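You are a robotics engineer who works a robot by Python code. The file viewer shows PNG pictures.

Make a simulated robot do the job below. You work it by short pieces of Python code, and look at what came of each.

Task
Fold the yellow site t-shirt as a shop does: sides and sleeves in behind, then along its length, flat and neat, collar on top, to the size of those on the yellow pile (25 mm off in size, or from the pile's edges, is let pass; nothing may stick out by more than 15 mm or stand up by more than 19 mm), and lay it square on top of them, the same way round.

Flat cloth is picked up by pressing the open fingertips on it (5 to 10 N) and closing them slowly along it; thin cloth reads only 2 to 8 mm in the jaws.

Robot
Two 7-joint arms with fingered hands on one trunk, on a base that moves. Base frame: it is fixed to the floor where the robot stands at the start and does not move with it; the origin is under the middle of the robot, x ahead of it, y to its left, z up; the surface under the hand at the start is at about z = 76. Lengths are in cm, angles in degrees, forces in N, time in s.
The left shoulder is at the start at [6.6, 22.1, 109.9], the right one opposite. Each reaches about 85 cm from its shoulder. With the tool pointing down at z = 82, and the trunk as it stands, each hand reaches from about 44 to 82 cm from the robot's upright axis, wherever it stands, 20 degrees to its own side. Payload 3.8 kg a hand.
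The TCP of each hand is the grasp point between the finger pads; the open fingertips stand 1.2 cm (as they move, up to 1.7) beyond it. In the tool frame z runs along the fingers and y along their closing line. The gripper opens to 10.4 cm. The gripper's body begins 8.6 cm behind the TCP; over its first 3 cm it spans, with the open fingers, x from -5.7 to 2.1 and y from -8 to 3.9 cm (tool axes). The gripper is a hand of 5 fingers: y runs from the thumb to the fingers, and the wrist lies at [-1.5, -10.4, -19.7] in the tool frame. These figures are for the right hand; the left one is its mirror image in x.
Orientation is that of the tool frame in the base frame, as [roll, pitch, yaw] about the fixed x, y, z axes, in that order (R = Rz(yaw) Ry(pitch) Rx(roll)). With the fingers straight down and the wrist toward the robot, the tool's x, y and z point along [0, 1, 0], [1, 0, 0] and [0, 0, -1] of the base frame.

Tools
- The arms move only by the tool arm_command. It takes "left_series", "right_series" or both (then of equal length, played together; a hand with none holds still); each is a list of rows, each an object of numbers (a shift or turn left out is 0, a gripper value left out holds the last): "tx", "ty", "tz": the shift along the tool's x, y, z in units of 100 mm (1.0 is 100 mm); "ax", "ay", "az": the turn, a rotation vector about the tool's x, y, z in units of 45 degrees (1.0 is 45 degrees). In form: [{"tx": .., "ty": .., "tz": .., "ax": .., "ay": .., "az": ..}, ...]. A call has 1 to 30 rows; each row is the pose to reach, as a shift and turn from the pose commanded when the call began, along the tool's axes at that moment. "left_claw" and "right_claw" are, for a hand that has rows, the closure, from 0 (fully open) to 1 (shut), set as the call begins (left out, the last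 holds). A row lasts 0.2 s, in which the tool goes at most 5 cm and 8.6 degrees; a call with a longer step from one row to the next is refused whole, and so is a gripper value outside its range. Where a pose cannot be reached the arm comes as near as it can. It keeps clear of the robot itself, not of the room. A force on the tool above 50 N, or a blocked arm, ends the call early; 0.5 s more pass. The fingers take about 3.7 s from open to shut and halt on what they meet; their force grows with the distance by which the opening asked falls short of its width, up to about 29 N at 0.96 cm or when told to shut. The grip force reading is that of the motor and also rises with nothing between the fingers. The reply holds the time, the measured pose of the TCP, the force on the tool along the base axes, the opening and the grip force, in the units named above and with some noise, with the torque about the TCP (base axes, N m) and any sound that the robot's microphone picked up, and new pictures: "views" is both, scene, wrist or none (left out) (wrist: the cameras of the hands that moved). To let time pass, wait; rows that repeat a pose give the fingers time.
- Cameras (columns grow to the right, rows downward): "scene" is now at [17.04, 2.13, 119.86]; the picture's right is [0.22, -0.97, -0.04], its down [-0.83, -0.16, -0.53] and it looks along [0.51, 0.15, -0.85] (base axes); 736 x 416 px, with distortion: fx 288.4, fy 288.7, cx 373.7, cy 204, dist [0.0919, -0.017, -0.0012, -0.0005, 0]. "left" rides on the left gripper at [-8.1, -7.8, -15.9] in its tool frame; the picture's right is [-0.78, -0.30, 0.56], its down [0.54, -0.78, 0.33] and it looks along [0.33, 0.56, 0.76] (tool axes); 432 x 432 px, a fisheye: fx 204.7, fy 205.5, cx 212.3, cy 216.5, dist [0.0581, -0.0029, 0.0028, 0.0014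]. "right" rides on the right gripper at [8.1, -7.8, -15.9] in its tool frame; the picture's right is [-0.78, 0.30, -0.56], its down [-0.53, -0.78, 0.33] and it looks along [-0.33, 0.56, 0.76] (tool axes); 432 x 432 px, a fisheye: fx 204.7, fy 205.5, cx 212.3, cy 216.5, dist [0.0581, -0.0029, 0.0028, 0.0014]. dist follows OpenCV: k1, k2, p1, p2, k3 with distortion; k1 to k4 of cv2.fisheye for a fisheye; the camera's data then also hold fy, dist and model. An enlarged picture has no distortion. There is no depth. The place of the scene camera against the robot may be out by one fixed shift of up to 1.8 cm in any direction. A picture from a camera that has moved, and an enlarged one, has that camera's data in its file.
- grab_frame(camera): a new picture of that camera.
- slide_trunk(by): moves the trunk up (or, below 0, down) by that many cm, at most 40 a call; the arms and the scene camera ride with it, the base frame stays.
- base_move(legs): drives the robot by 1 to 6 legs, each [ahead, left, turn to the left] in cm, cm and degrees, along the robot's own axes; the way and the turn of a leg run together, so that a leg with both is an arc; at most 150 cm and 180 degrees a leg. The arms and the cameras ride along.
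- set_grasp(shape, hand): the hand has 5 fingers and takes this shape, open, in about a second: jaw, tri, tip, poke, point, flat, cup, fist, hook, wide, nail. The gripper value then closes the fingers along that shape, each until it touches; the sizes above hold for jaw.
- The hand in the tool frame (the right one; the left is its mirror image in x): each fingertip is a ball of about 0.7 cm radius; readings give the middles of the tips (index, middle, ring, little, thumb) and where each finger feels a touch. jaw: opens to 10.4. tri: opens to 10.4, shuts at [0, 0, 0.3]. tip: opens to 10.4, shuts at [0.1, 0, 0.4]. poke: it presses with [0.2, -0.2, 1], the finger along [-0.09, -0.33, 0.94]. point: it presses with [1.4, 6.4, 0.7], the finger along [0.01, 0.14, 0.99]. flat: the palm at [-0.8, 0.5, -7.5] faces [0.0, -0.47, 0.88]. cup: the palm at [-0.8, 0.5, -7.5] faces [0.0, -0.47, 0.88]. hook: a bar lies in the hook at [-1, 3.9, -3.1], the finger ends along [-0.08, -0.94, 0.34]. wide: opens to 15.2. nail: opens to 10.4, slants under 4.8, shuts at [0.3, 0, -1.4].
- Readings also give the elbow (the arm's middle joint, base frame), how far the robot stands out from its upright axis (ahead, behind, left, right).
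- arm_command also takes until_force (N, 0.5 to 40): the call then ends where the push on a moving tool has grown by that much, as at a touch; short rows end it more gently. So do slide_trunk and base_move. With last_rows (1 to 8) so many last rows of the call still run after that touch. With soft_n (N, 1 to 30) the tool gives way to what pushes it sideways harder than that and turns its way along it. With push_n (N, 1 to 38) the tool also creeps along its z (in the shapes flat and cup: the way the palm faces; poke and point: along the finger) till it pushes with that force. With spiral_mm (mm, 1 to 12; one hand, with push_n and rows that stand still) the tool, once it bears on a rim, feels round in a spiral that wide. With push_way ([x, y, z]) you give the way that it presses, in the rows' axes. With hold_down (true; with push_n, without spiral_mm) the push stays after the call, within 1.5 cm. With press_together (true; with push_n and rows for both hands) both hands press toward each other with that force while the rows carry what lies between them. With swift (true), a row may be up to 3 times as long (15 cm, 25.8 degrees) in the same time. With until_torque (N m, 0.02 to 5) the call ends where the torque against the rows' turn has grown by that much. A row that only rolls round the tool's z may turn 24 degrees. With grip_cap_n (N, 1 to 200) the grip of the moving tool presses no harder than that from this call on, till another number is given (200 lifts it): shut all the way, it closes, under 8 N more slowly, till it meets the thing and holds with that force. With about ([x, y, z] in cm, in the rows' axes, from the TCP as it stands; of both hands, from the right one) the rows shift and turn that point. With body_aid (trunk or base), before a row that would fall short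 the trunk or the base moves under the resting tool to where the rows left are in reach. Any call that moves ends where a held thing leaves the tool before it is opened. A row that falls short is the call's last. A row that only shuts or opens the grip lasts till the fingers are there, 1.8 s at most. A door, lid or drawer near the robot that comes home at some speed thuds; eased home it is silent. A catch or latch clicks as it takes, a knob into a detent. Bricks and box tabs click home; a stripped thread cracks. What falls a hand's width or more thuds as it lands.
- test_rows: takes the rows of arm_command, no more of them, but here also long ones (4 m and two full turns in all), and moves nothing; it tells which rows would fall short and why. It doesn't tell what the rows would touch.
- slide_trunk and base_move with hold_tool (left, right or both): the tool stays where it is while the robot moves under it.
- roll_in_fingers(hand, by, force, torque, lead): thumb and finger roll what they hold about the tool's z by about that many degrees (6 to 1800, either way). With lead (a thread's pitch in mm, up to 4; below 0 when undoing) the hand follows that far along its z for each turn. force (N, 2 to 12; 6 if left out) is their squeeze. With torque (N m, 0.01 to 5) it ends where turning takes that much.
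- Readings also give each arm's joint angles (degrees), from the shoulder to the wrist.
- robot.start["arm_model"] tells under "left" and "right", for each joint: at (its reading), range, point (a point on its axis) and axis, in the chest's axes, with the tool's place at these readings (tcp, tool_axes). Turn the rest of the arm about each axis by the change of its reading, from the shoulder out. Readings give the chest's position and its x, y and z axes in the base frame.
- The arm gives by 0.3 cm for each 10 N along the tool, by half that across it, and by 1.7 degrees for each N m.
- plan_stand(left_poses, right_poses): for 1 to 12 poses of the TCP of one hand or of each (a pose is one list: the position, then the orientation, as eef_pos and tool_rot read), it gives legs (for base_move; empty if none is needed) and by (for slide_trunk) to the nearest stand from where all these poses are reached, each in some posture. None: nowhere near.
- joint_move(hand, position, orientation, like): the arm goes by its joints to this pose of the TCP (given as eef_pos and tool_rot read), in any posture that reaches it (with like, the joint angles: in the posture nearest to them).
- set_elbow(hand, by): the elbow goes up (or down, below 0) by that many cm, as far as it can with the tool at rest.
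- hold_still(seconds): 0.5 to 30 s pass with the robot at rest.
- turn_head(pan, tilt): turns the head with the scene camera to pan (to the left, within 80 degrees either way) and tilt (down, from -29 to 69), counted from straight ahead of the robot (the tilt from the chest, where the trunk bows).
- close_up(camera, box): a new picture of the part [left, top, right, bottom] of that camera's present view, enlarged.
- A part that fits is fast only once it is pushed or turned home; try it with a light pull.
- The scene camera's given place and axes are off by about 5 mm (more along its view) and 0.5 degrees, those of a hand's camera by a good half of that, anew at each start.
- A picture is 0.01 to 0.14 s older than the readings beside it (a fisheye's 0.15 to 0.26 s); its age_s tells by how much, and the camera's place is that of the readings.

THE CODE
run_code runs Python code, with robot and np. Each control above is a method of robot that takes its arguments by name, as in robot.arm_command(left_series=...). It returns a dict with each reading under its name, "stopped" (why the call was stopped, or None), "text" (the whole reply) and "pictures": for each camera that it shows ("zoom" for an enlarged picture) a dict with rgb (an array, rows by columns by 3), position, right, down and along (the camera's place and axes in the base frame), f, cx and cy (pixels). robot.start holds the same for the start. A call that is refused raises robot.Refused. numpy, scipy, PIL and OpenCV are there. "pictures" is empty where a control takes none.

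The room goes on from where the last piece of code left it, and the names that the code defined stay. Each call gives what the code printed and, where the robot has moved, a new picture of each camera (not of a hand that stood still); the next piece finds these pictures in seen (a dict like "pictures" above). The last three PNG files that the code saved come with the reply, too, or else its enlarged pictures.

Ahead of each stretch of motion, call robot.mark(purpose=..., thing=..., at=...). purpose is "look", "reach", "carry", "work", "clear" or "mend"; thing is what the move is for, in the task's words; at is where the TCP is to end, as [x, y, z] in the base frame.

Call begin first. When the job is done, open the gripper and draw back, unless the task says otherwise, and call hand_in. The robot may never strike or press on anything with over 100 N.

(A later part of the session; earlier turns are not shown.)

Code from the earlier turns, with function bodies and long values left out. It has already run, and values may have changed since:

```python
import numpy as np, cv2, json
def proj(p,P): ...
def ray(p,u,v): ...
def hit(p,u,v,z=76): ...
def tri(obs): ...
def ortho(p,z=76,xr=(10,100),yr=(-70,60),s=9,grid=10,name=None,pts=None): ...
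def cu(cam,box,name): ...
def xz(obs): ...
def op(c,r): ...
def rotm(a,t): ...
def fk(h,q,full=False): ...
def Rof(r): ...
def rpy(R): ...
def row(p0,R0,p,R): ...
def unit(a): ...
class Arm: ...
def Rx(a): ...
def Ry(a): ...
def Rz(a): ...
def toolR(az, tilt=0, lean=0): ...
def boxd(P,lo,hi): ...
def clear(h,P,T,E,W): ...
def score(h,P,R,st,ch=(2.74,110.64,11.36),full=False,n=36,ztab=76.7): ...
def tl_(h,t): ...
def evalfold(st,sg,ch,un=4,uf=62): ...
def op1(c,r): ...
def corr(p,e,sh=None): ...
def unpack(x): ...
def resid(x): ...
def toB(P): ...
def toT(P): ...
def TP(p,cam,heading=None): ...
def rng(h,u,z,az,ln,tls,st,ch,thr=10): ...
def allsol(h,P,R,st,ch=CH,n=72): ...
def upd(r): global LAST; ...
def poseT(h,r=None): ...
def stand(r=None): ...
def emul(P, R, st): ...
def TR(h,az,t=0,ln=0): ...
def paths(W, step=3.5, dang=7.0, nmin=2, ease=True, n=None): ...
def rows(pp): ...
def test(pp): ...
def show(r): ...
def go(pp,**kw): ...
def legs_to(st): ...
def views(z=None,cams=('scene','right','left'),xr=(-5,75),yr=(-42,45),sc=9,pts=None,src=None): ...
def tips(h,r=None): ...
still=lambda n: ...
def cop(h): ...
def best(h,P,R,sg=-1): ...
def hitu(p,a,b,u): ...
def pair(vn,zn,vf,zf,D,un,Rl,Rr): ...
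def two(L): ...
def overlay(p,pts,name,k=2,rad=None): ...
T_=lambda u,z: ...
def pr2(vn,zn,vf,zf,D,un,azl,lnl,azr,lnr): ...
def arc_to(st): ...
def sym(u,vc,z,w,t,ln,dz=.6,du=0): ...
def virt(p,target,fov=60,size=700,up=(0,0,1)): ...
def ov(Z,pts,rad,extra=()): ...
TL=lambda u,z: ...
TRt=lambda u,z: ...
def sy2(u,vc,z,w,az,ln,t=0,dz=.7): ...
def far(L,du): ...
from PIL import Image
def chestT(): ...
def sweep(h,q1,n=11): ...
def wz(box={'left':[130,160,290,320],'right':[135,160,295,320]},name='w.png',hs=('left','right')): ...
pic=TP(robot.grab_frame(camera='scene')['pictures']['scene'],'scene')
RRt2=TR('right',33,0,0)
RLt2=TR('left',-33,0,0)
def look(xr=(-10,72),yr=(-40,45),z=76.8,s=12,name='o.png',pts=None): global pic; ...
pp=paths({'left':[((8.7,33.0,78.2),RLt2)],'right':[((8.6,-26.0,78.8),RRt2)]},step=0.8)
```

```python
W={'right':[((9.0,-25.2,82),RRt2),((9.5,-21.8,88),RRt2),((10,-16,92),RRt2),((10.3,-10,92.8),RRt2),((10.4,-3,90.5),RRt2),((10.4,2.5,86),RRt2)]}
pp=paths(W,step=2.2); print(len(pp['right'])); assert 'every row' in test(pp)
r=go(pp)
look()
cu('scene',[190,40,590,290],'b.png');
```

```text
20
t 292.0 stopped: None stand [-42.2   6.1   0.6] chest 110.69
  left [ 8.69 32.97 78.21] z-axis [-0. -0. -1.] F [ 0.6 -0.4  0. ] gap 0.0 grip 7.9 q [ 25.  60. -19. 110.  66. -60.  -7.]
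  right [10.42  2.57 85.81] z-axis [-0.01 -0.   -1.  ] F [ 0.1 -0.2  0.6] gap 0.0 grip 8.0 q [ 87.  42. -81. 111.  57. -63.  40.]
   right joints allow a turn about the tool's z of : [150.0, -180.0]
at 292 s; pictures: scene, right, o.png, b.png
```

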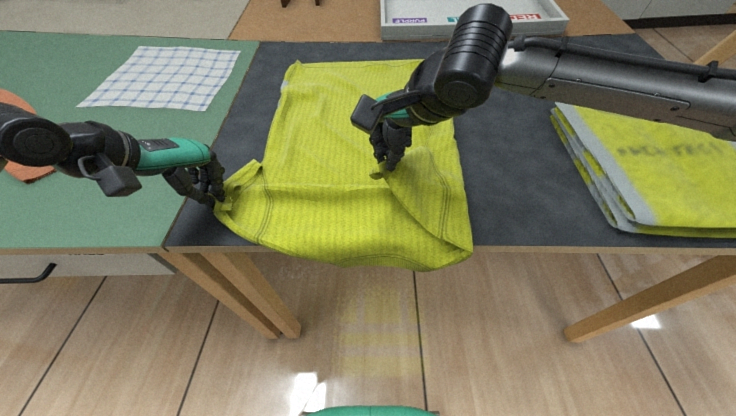

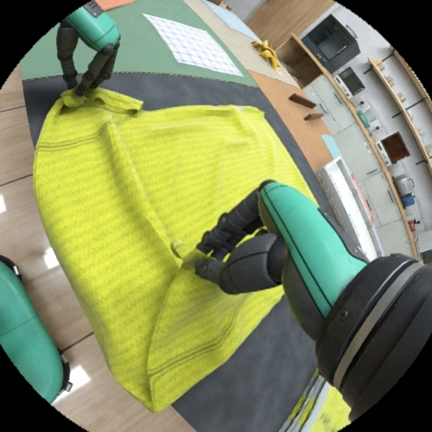

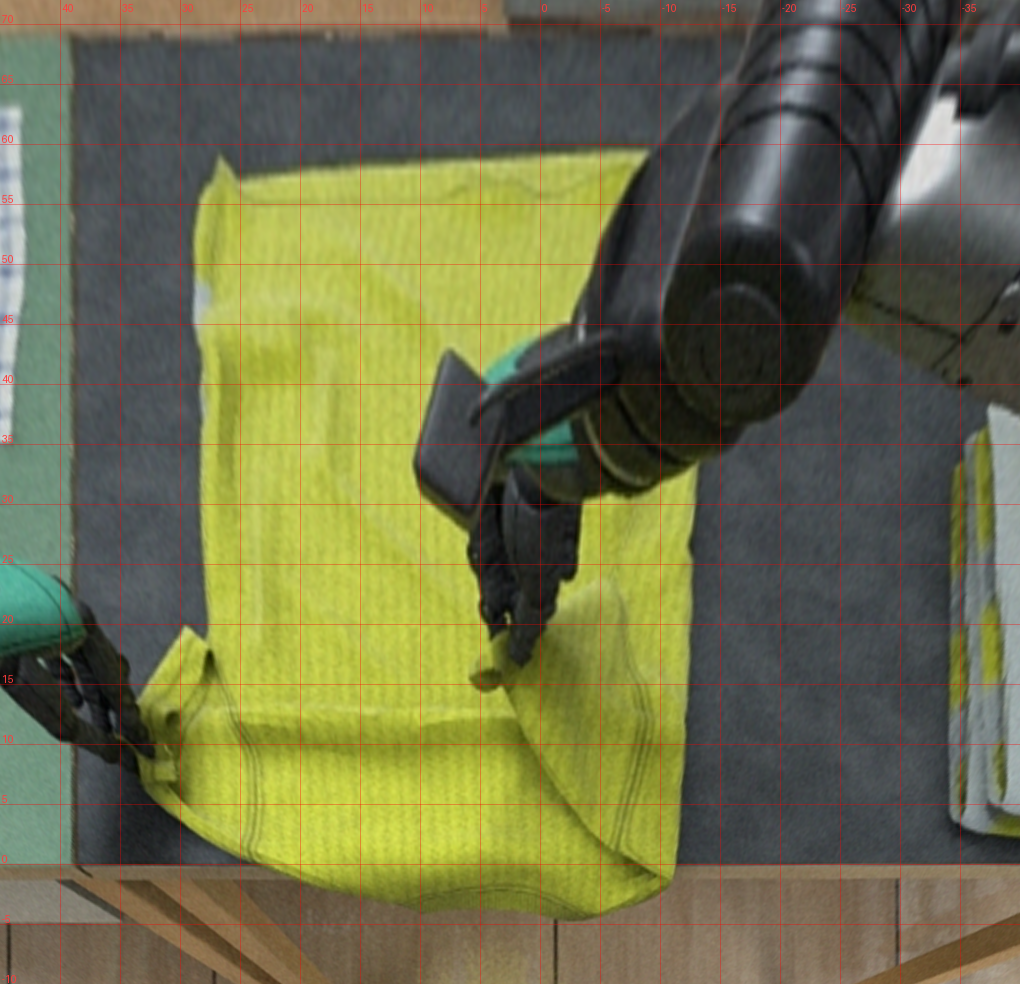

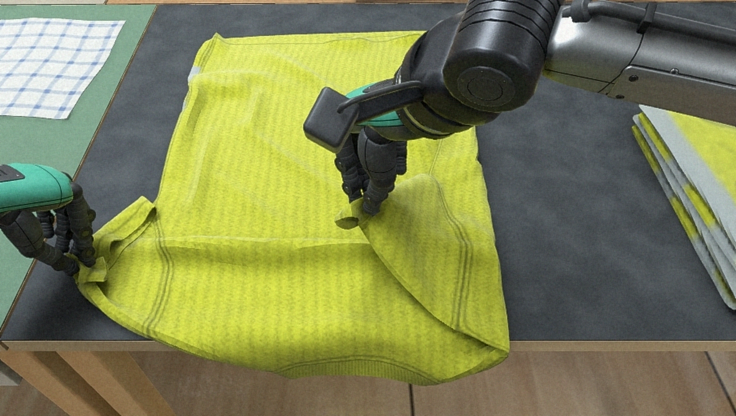

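```python
W={'right':[((10.3,5.8,82.3),RRt2),((10.1,7.8,79.3),RRt2)]}
pp=paths(W,step=1.6); assert 'every row' in test(pp)
r=go(pp)
look()
p=TP(robot.grab_frame(camera='right')['pictures']['right'],'right'); ortho(p,z=77.2,xr=(-8,45),yr=(-20,30),s=18,grid=5,name='right.png',pts=tips('right'))
cu('scene',[190,40,590,290],'b.png');
```

```text
t 294.2 stopped: None stand [-42.2   6.1   0.6] chest 110.82
  left [ 8.67 32.99 78.18] z-axis [-0. -0. -1.] F [ 0.7 -0.4  0.2] gap 0.0 grip 8.2 q [ 25.  60. -20. 110.  66. -60.  -7.]
  right [10.17  7.72 79.32] z-axis [ 0. -0. -1.] F [ 0.4 -0.7  0.5] gap 0.0 grip 8.5 q [ 82.  32. -86. 104.  46. -60.  47.]
   right joints allow a turn about the tool's z of : [160.0, -140.0]
at 294 s; pictures: scene, right, o.png, right.png, b.png
```

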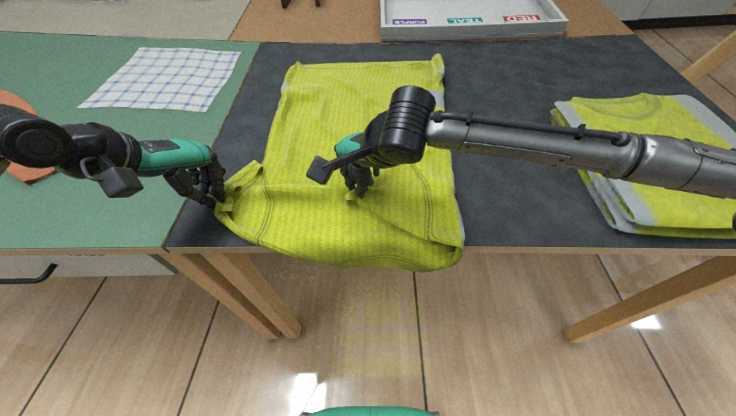

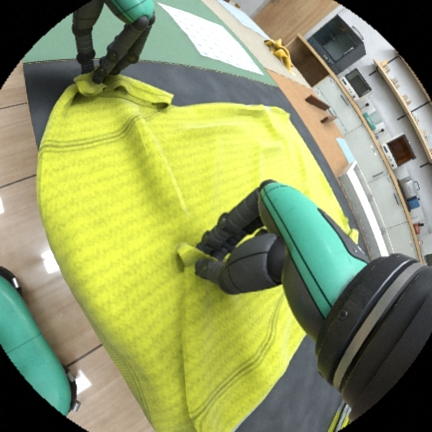

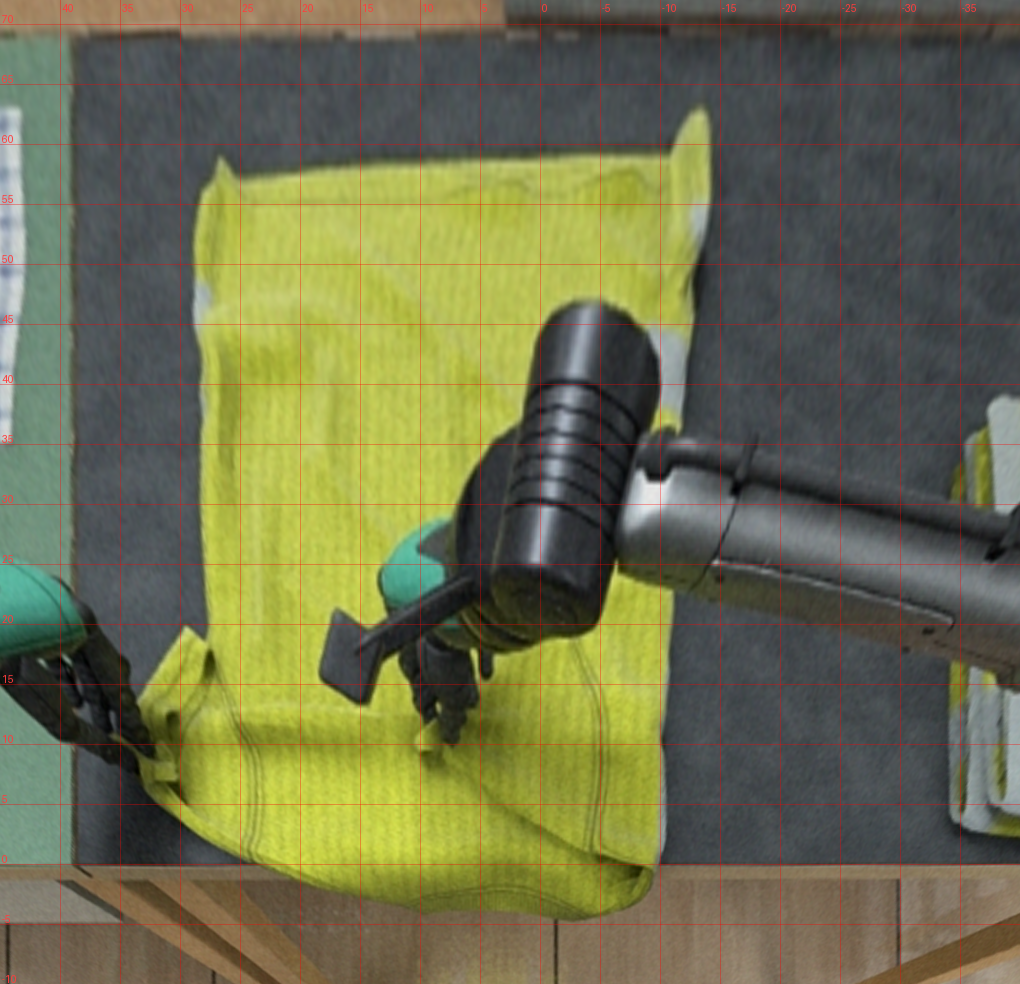

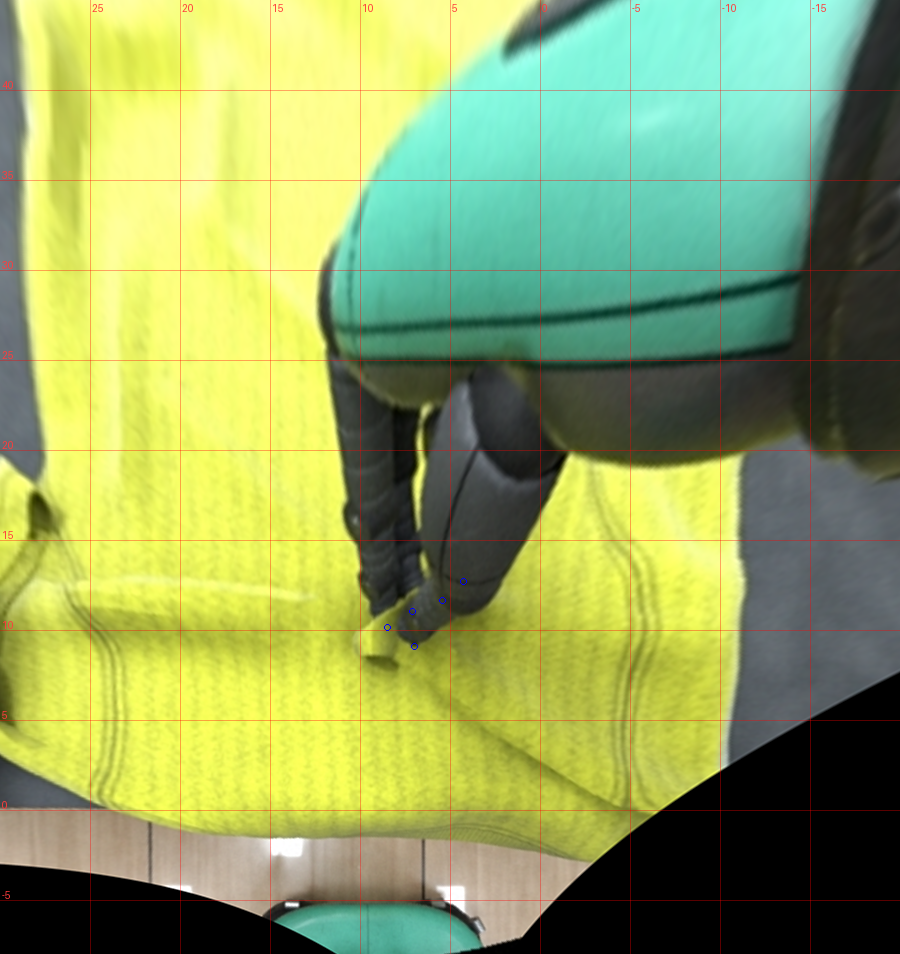

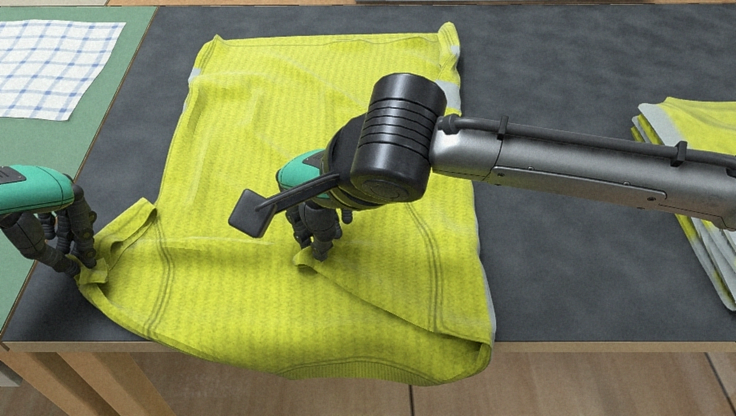

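```python
PR=np.array([10.1,8.3,78.6])
pp=paths({'right':[(PR,RRt2)]},step=0.6); go(pp)
go({'right':[(PR+[0,0.05*i,0.04*i],RRt2) for i in range(1,6)]},right_claw=0.6)
RRh=TR('right',33,0,0)
W={'right':[((10.1,8.0,82.5),RRh),((9.5,0,86),RRh),((9,-10,87),RRh),((8.5,-18,87),RRh)],
   'left':[((8.8,32.8,79.5),RLt2),((9.0,32.2,82),RLt2),((9.5,28.9,87.6),RLt2),((10,23.1,91.6),RLt2)]}
pp=paths(W,step=2.6); print(len(pp['right'])); assert 'every row' in test(pp); go(pp)
look()
cu('scene',[190,40,590,290],'b.png');
```

```text
t 295.7 stopped: None stand [-42.2   6.1   0.6] chest 110.81
  left [ 8.68 32.98 78.2 ] z-axis [-0. -0. -1.] F [ 0.5 -0.3  0.1] gap 0.0 grip 8.6 q [ 25.  60. -20. 110.  66. -60.  -7.]
  right [10.05  8.33 78.6 ] z-axis [ 0.  0. -1.] F [-0.  -0.5  0.9] gap 0.0 grip 7.9 q [ 81.  32. -86. 103.  45. -59.  47.]
   right joints allow a turn about the tool's z of : [160.0, -130.0]
t 296.9 stopped: None stand [-42.2   6.1   0.6] chest 110.81
  left [ 8.68 32.98 78.2 ] z-axis [-0. -0. -1.] F [ 0.8 -0.4  0. ] gap 0.0 grip 8.4 q [ 25.  60. -20. 110.  66. -60.  -7.]
  right [10.15  8.54 78.77] z-axis [ 0. -0. -1.] F [ 0.1 -0.3  0.4] gap 4.05 grip 0.0 q [ 81.  31. -86. 103.  45. -60.  47.]
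   right joints allow a turn about the tool's z of : [160.0, -130.0]
14
t 300.5 stopped: None stand [-42.2   6.1   0.6] chest 110.81
  left [10.01 23.01 91.53] z-axis [-0.  0. -1.] F [ 0.7 -0.4 -0.4] gap 0.0 grip 7.6 q [ 52.  47. -29. 116.  60. -84.  11.]
  right [  8.43 -17.99  86.98] z-axis [-0. -0. -1.] F [-0.1 -0.1  0.5] gap 4.05 grip 0.1 q [ 84.  77. -77. 118.  79. -52.  11.]
   left joints allow a turn about the tool's z of : [180.0, -170.0]
   right joints allow a turn about the tool's z of : [150.0, -180.0]
at 301 s; pictures: scene, right, left, o.png, b.png
```

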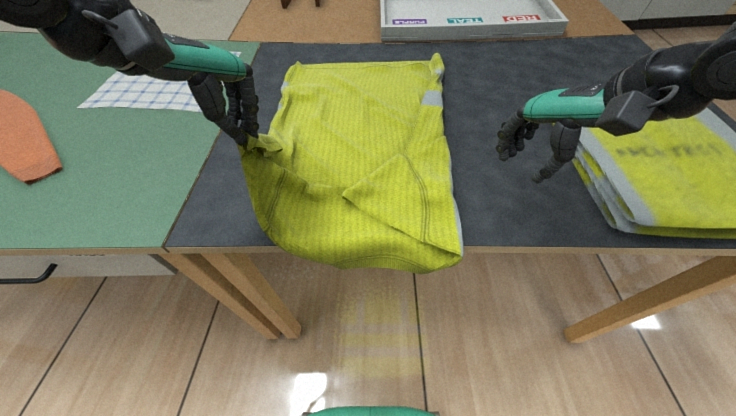

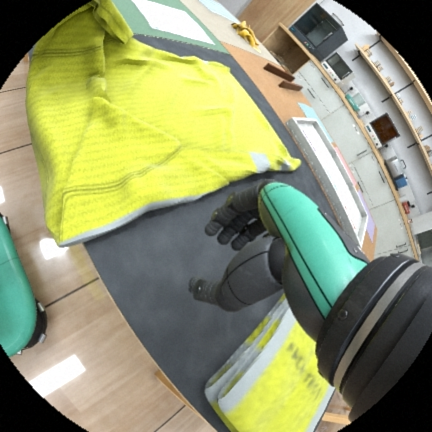

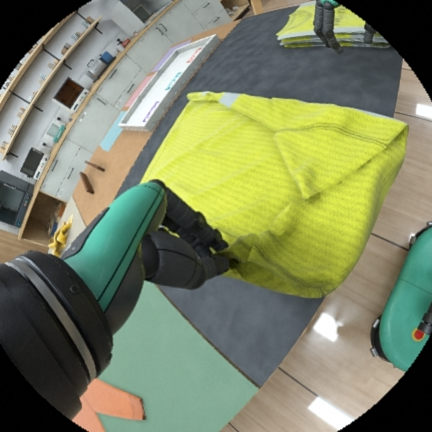

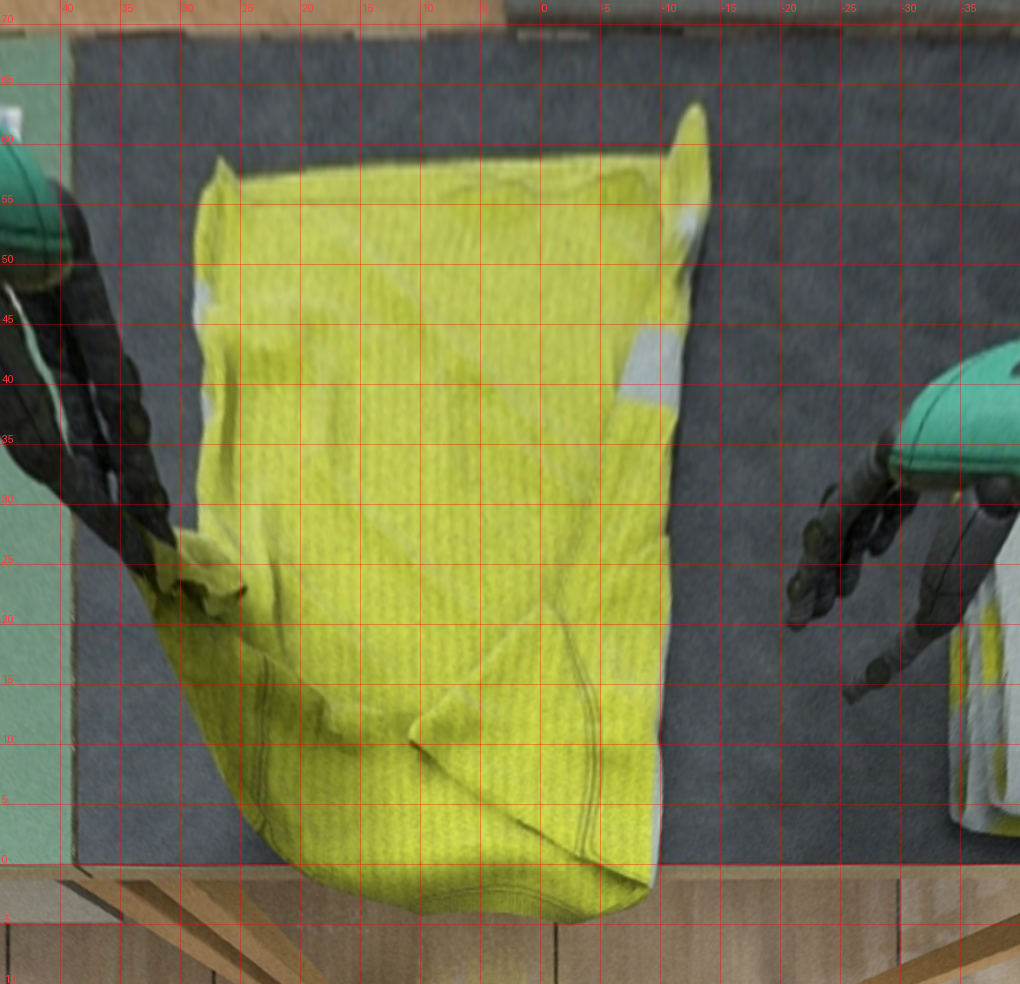

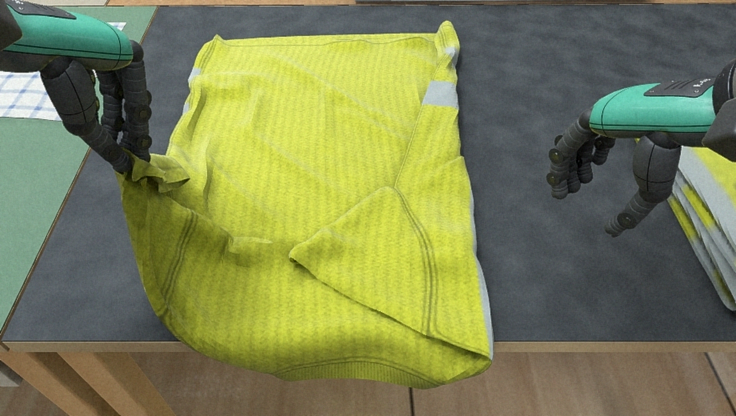

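```python
robot.mark(purpose='work',thing='left sleeve and side of the yellow t-shirt, folded in',at=toB(np.array([10,-0.7,79])).tolist())
W={'left':[((10.3,17,92.4),RLt2),((10.4,10,90.2),RLt2),((10.4,4.6,85.6),RLt2),((10.3,1.4,82),RLt2),((10.1,-0.4,79.4),RLt2)]}
pp=paths(W,step=2.2); assert 'every row' in test(pp); go(pp)
look()
p=TP(robot.grab_frame(camera='left')['pictures']['left'],'left'); ortho(p,z=76.6,xr=(-8,45),yr=(-20,30),s=18,grid=5,name='left.png',pts=tips('left'))
cu('scene',[190,40,590,290],'b.png');
```

```text
t 304.0 stopped: None stand [-42.2   6.1   0.6] chest 110.81
  left [10.1  -0.37 79.47] z-axis [ 0.  0. -1.] F [ 0.6 -0.1 -0.3] gap 0.0 grip 8.0 q [ 55.  16. -57.  99.  29. -76.  28.]
  right [  8.44 -17.97  86.98] z-axis [-0. -0. -1.] F [-0.1 -0.2  0.5] gap 4.05 grip 0.0 q [ 84.  77. -77. 118.  78. -52.  11.]
   left joints allow a turn about the tool's z of : [120.0, -80.0]
at 305 s; pictures: scene, left, o.png, left.png, b.png
```

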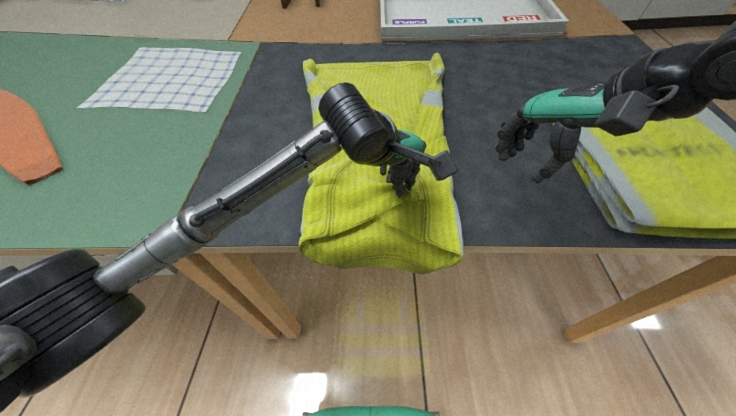

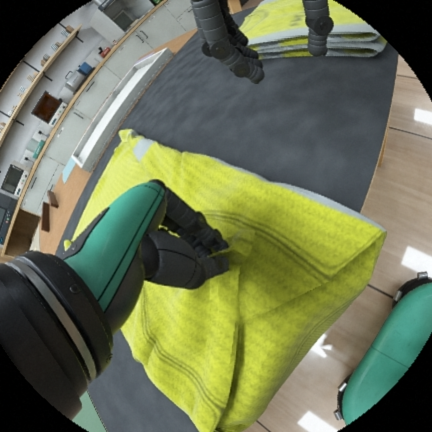

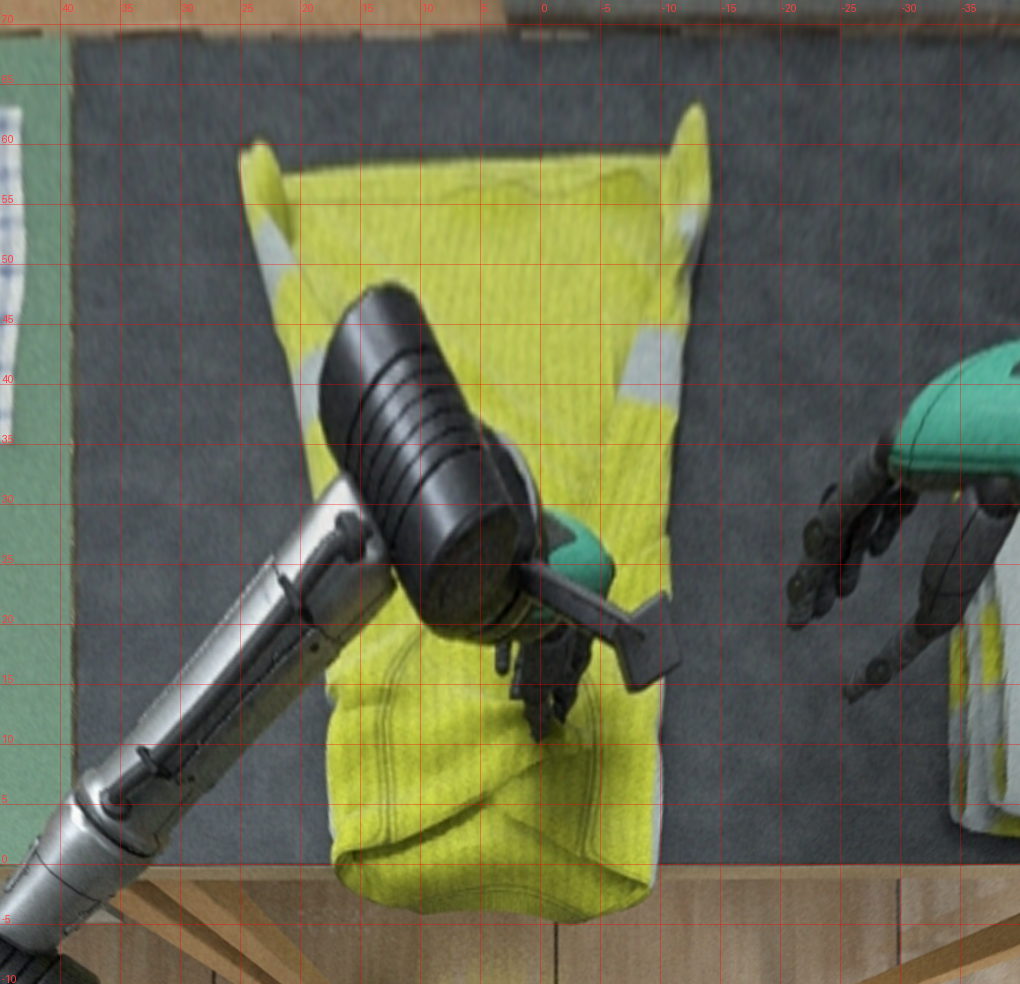

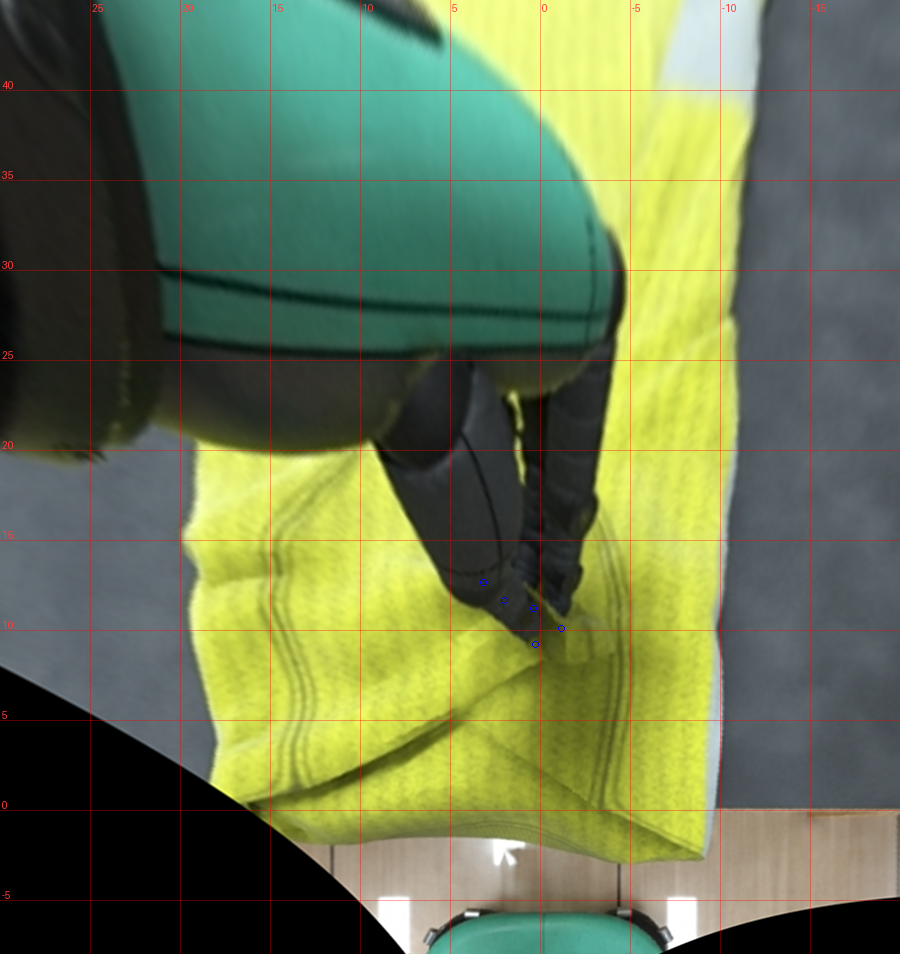

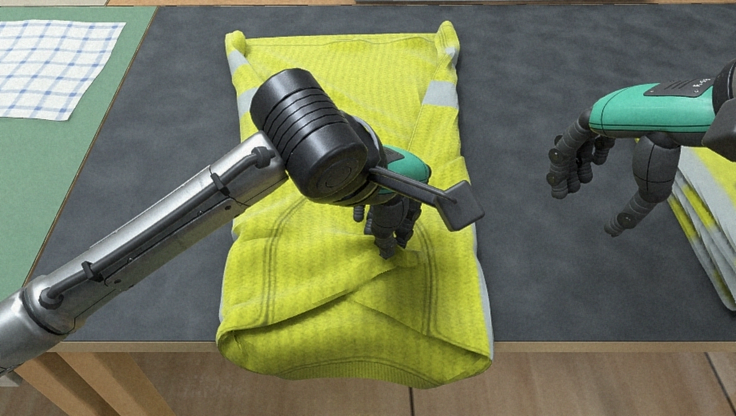

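```python
PL=np.array([10.1,-0.8,78.4])
pp=paths({'left':[(PL,RLt2)]},step=0.7); go(pp)
go({'left':[(PL+[0,-0.04*i,0.04*i],RLt2) for i in range(1,6)]},left_claw=0.6)
robot.mark(purpose='clear',thing='left sleeve of the yellow t-shirt',at=toB(np.array([7,22,86])).tolist())
W={'left':[((10.1,-0.6,82.5),RLt2),((9,8,86),RLt2),((7,23,86.5),RLt2)]}
pp=paths(W,step=3.2); assert 'every row' in test(pp); go(pp)
look()
cu('scene',[230,40,530,290],'b.png');
ims=[]
for h in('left','right'):
    p=robot.grab_frame(camera=h)['pictures'][h]; ims.append(np.array(Image.fromarray(p['rgb']).resize((864,864),Image.LANCZOS)))
Image.fromarray(np.hstack(ims)).save('w.png')
```

```text
t 305.7 stopped: None stand [-42.2   6.1   0.6] chest 110.81
  left [10.09 -0.78 78.37] z-axis [ 0.  0. -1.] F [ 0.6  0.1 -0.1] gap 0.0 grip 7.6 q [ 54.  15. -57.  98.  28. -75.  28.]
  right [  8.44 -17.96  86.99] z-axis [-0. -0. -1.] F [0.  0.  0.5] gap 4.05 grip 0.1 q [ 84.  77. -77. 118.  78. -52.  11.]
   left joints allow a turn about the tool's z of : [120.0, -80.0]
t 307.6 stopped: None stand [-42.2   6.1   0.6] chest 110.81
  left [10.1  -1.   78.63] z-axis [-0.01  0.   -1.  ] F [ 0.4 -0.3 -0.1] gap 3.91 grip 0.1 q [ 55.  15. -57.  98.  28. -75.  28.]
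  right [  8.44 -17.97  86.99] z-axis [-0. -0. -1.] F [-0.2  0.1  0.6] gap 4.05 grip 0.1 q [ 84.  77. -77. 118.  78. -52.  11.]
   left joints allow a turn about the tool's z of : [110.0, -80.0]
t 310.3 stopped: None stand [-42.2   6.1   0.6] chest 110.81
  left [ 6.88 23.   86.36] z-axis [ 0.   -0.01 -1.  ] F [ 0.4 -0.3 -0.3] gap 3.91 grip 0.1 q [ 42.  54. -30. 123.  58. -74.  14.]
  right [  8.44 -17.97  86.98] z-axis [-0. -0. -1.] F [-0.1  0.1  0.7] gap 4.05 grip 0.0 q [ 84.  77. -77. 118.  78. -52.  11.]
   left joints allow a turn about the tool's z of : [190.0, -140.0]
at 310 s; pictures: scene, left, o.png, b.png, w.png
```

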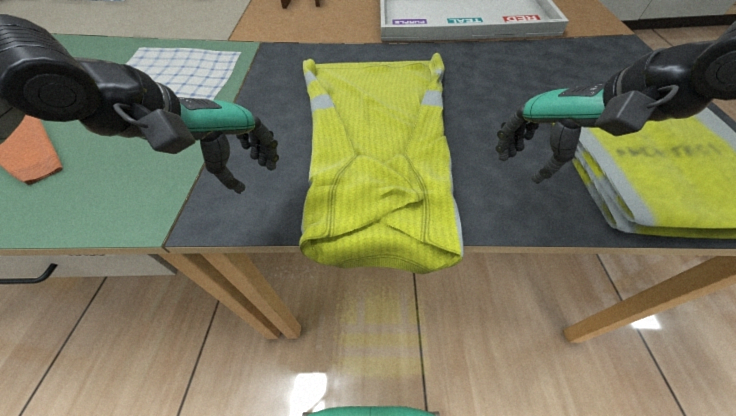

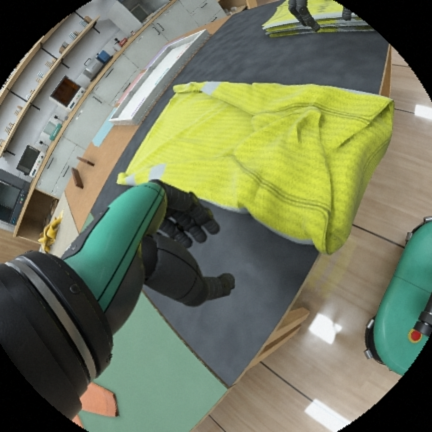

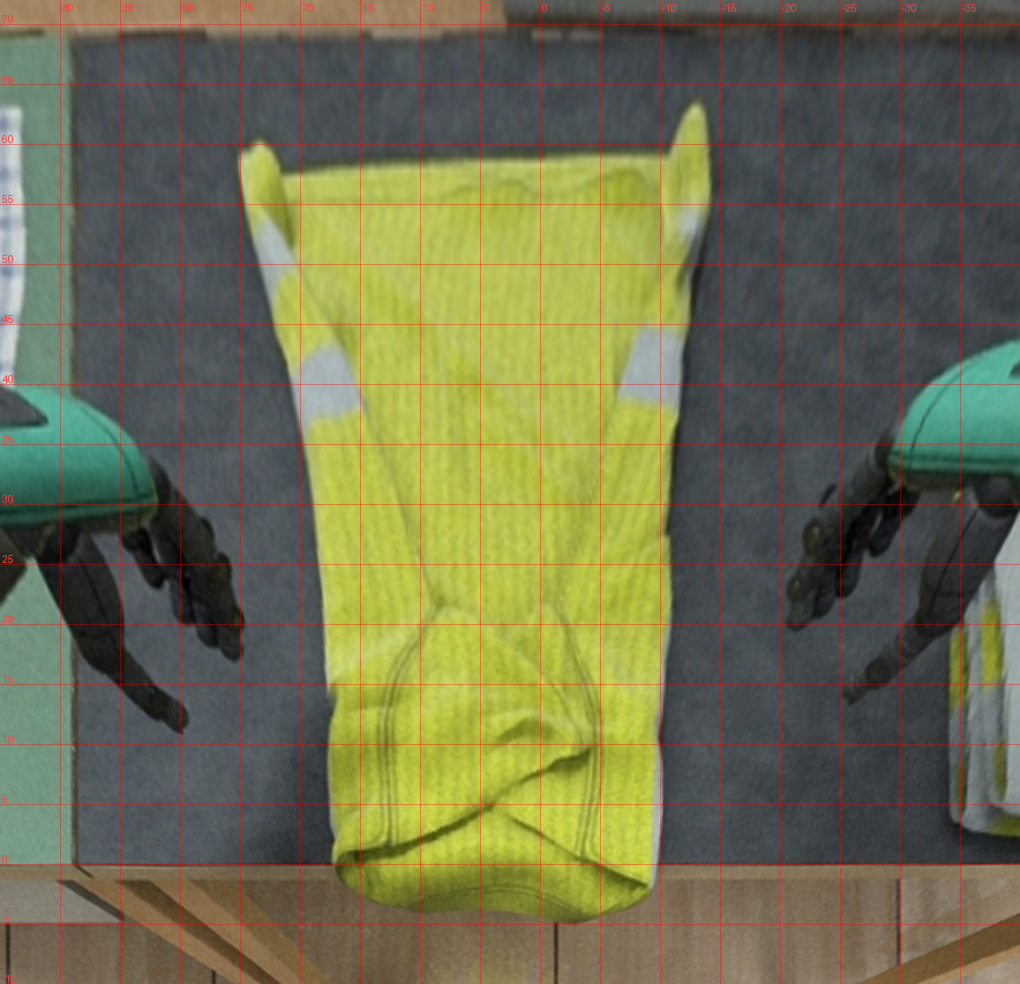

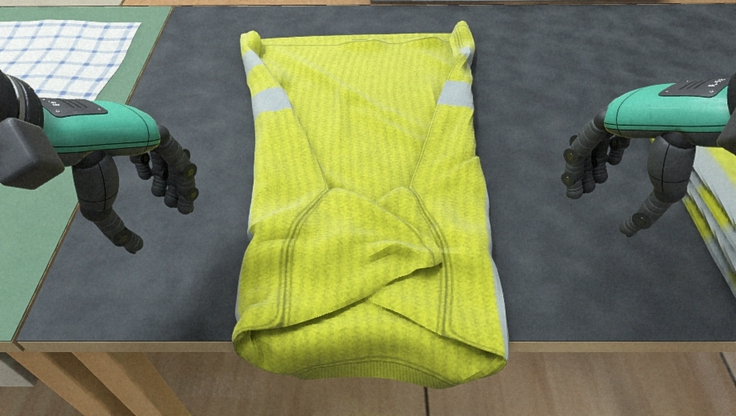

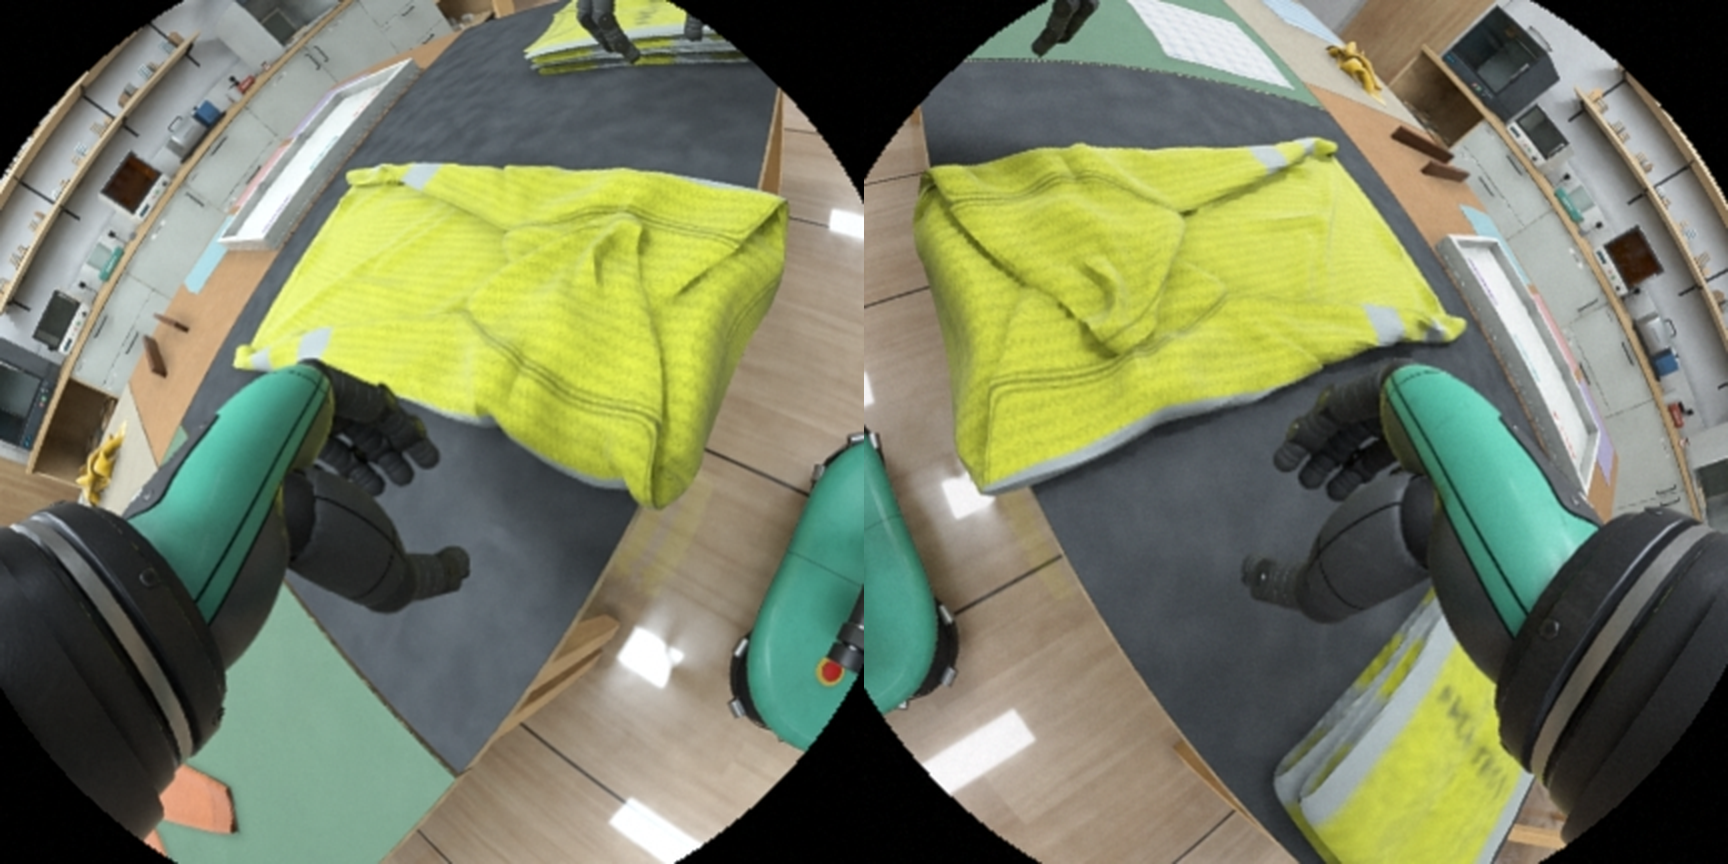

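```python
st=stand()
for az,ln in((30,82),(40,82),(50,82),(40,60),(33,0),(45,0),(45,-10)):
    print(az,ln,[round(float(score('left',np.array([u,3.6+10.5,z]),TR('left',-az,0,ln),st,ztab=40))) for u,z in((3,77),(-1,77),(-4,77),(-7,77),(-6,73),(-6,82))],
      [round(float(score('right',np.array([u,3.6-10.5,z]),TR('right',az,0,ln),st,ztab=40))) for u,z in((3,77),(-1,77),(-4,77),(-7,77),(-6,73),(-6,82))])
for h,box in(('left',[270,120,410,270]),('right',[10,110,150,260])):
    cu(h,box,h+'.png')
cu('scene',[290,200,480,290],'b.png');
```

```text
30 82 [48, 43, 40, 32, 41, 27] [47, 43, 40, 31, 39, 27]
40 82 [51, 45, 42, 34, 43, 29] [51, 46, 43, 36, 45, 29]
50 82 [55, 49, 45, 40, 49, 32] [54, 50, 46, 43, 46, 33]
40 60 [31, 26, 23, 20, 29, 11] [32, 27, 24, 21, 30, 12]
33 0 [20, 12, 6, 1, 8, -1] [17, 9, 4, -1, 5, -4]
45 0 [22, 14, 9, 3, 9, 1] [20, 12, 7, 1, 8, -1]
45 -10 [27, 19, 13, 8, 13, 6] [25, 16, 10, 5, 11, 3]
at 310 s; pictures: left.png, right.png, b.png
```

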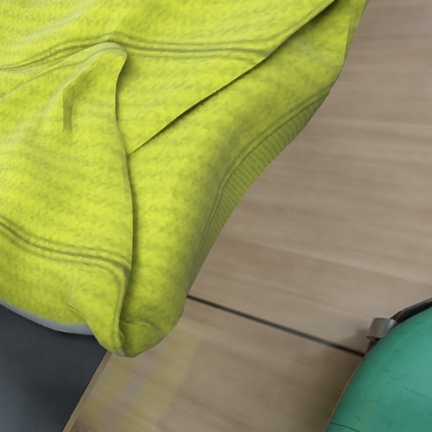

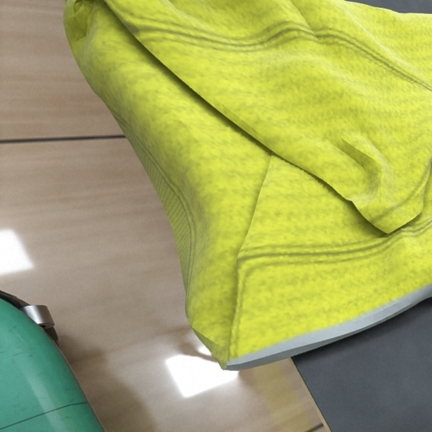

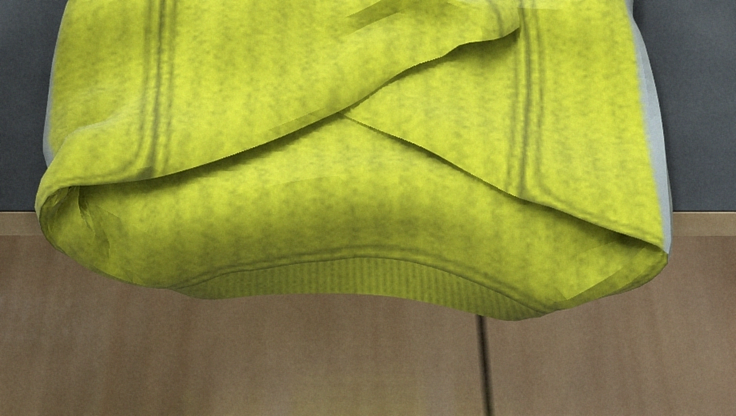

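```python
RLt=TR('left',-33,0,-1.0); RRt=TR('right',33,0,0.3)
PL=np.array([4.0,13.9,78.0]); PR=np.array([4.0,-6.4,78.6])
robot.mark(purpose='reach',thing='folded shoulders of the yellow t-shirt',at=toB(PL).tolist())
pp=paths({'left':[(PL+[0.3,0.8,4],RLt),(PL,RLt)],'right':[(PR+[0.3,-0.8,4],RRt),(PR,RRt)]},step=2.2); assert 'every row' in test(pp); go(pp,left_claw=0.6,right_claw=0.6)
r=go({'left':[(PL,RLt)]*7,'right':[(PR,RRt)]*7},push_n=5); print(cop('left'),cop('right'))
wz(box={'left':[110,150,320,360],'right':[110,150,320,360]})
```

```text
t 312.8 stopped: None stand [-42.2   6.1   0.6] chest 110.75
  left [ 3.96 13.96 77.98] z-axis [-0.01  0.02 -1.  ] F [ 0.6 -0.2  0.3] gap 3.91 grip 0.2 q [ 39.  42. -45. 123.  37. -73.  23.]
  right [ 3.94 -6.4  78.6 ] z-axis [ 0.    0.01 -1.  ] F [ 0.  -0.1  0.6] gap 4.05 grip 0.1 q [ 75.  64. -84. 126.  48. -52.  39.]
   left joints allow a turn about the tool's z of : [200.0, -70.0]
   right joints allow a turn about the tool's z of : [130.0, -200.0]
t 315.1 stopped: None stand [-42.2   6.1   0.6] chest 110.75
  left [ 4.09 13.89 77.32] z-axis [-0.02  0.01 -1.  ] F [0.9 0.5 4.8] gap 4.17 grip 0.1 q [ 38.  42. -45. 122.  37. -72.  23.]
  right [ 4.   -6.42 77.82] z-axis [ 0.01  0.   -1.  ] F [-0.1 -0.2  4.5] gap 4.05 grip 0.2 q [ 74.  63. -84. 125.  46. -51.  40.]
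   left_mean force : [0.84, -0.06, 2.63]
   right_mean force : [-0.02, -0.11, 2.52]
   left joints allow a turn about the tool's z of : [200.0, -70.0]
   right joints allow a turn about the tool's z of : [130.0, -200.0]
[-0.2 -0.2] [0.8 0.8]
at 315 s; pictures: scene, right, left, w.png
```

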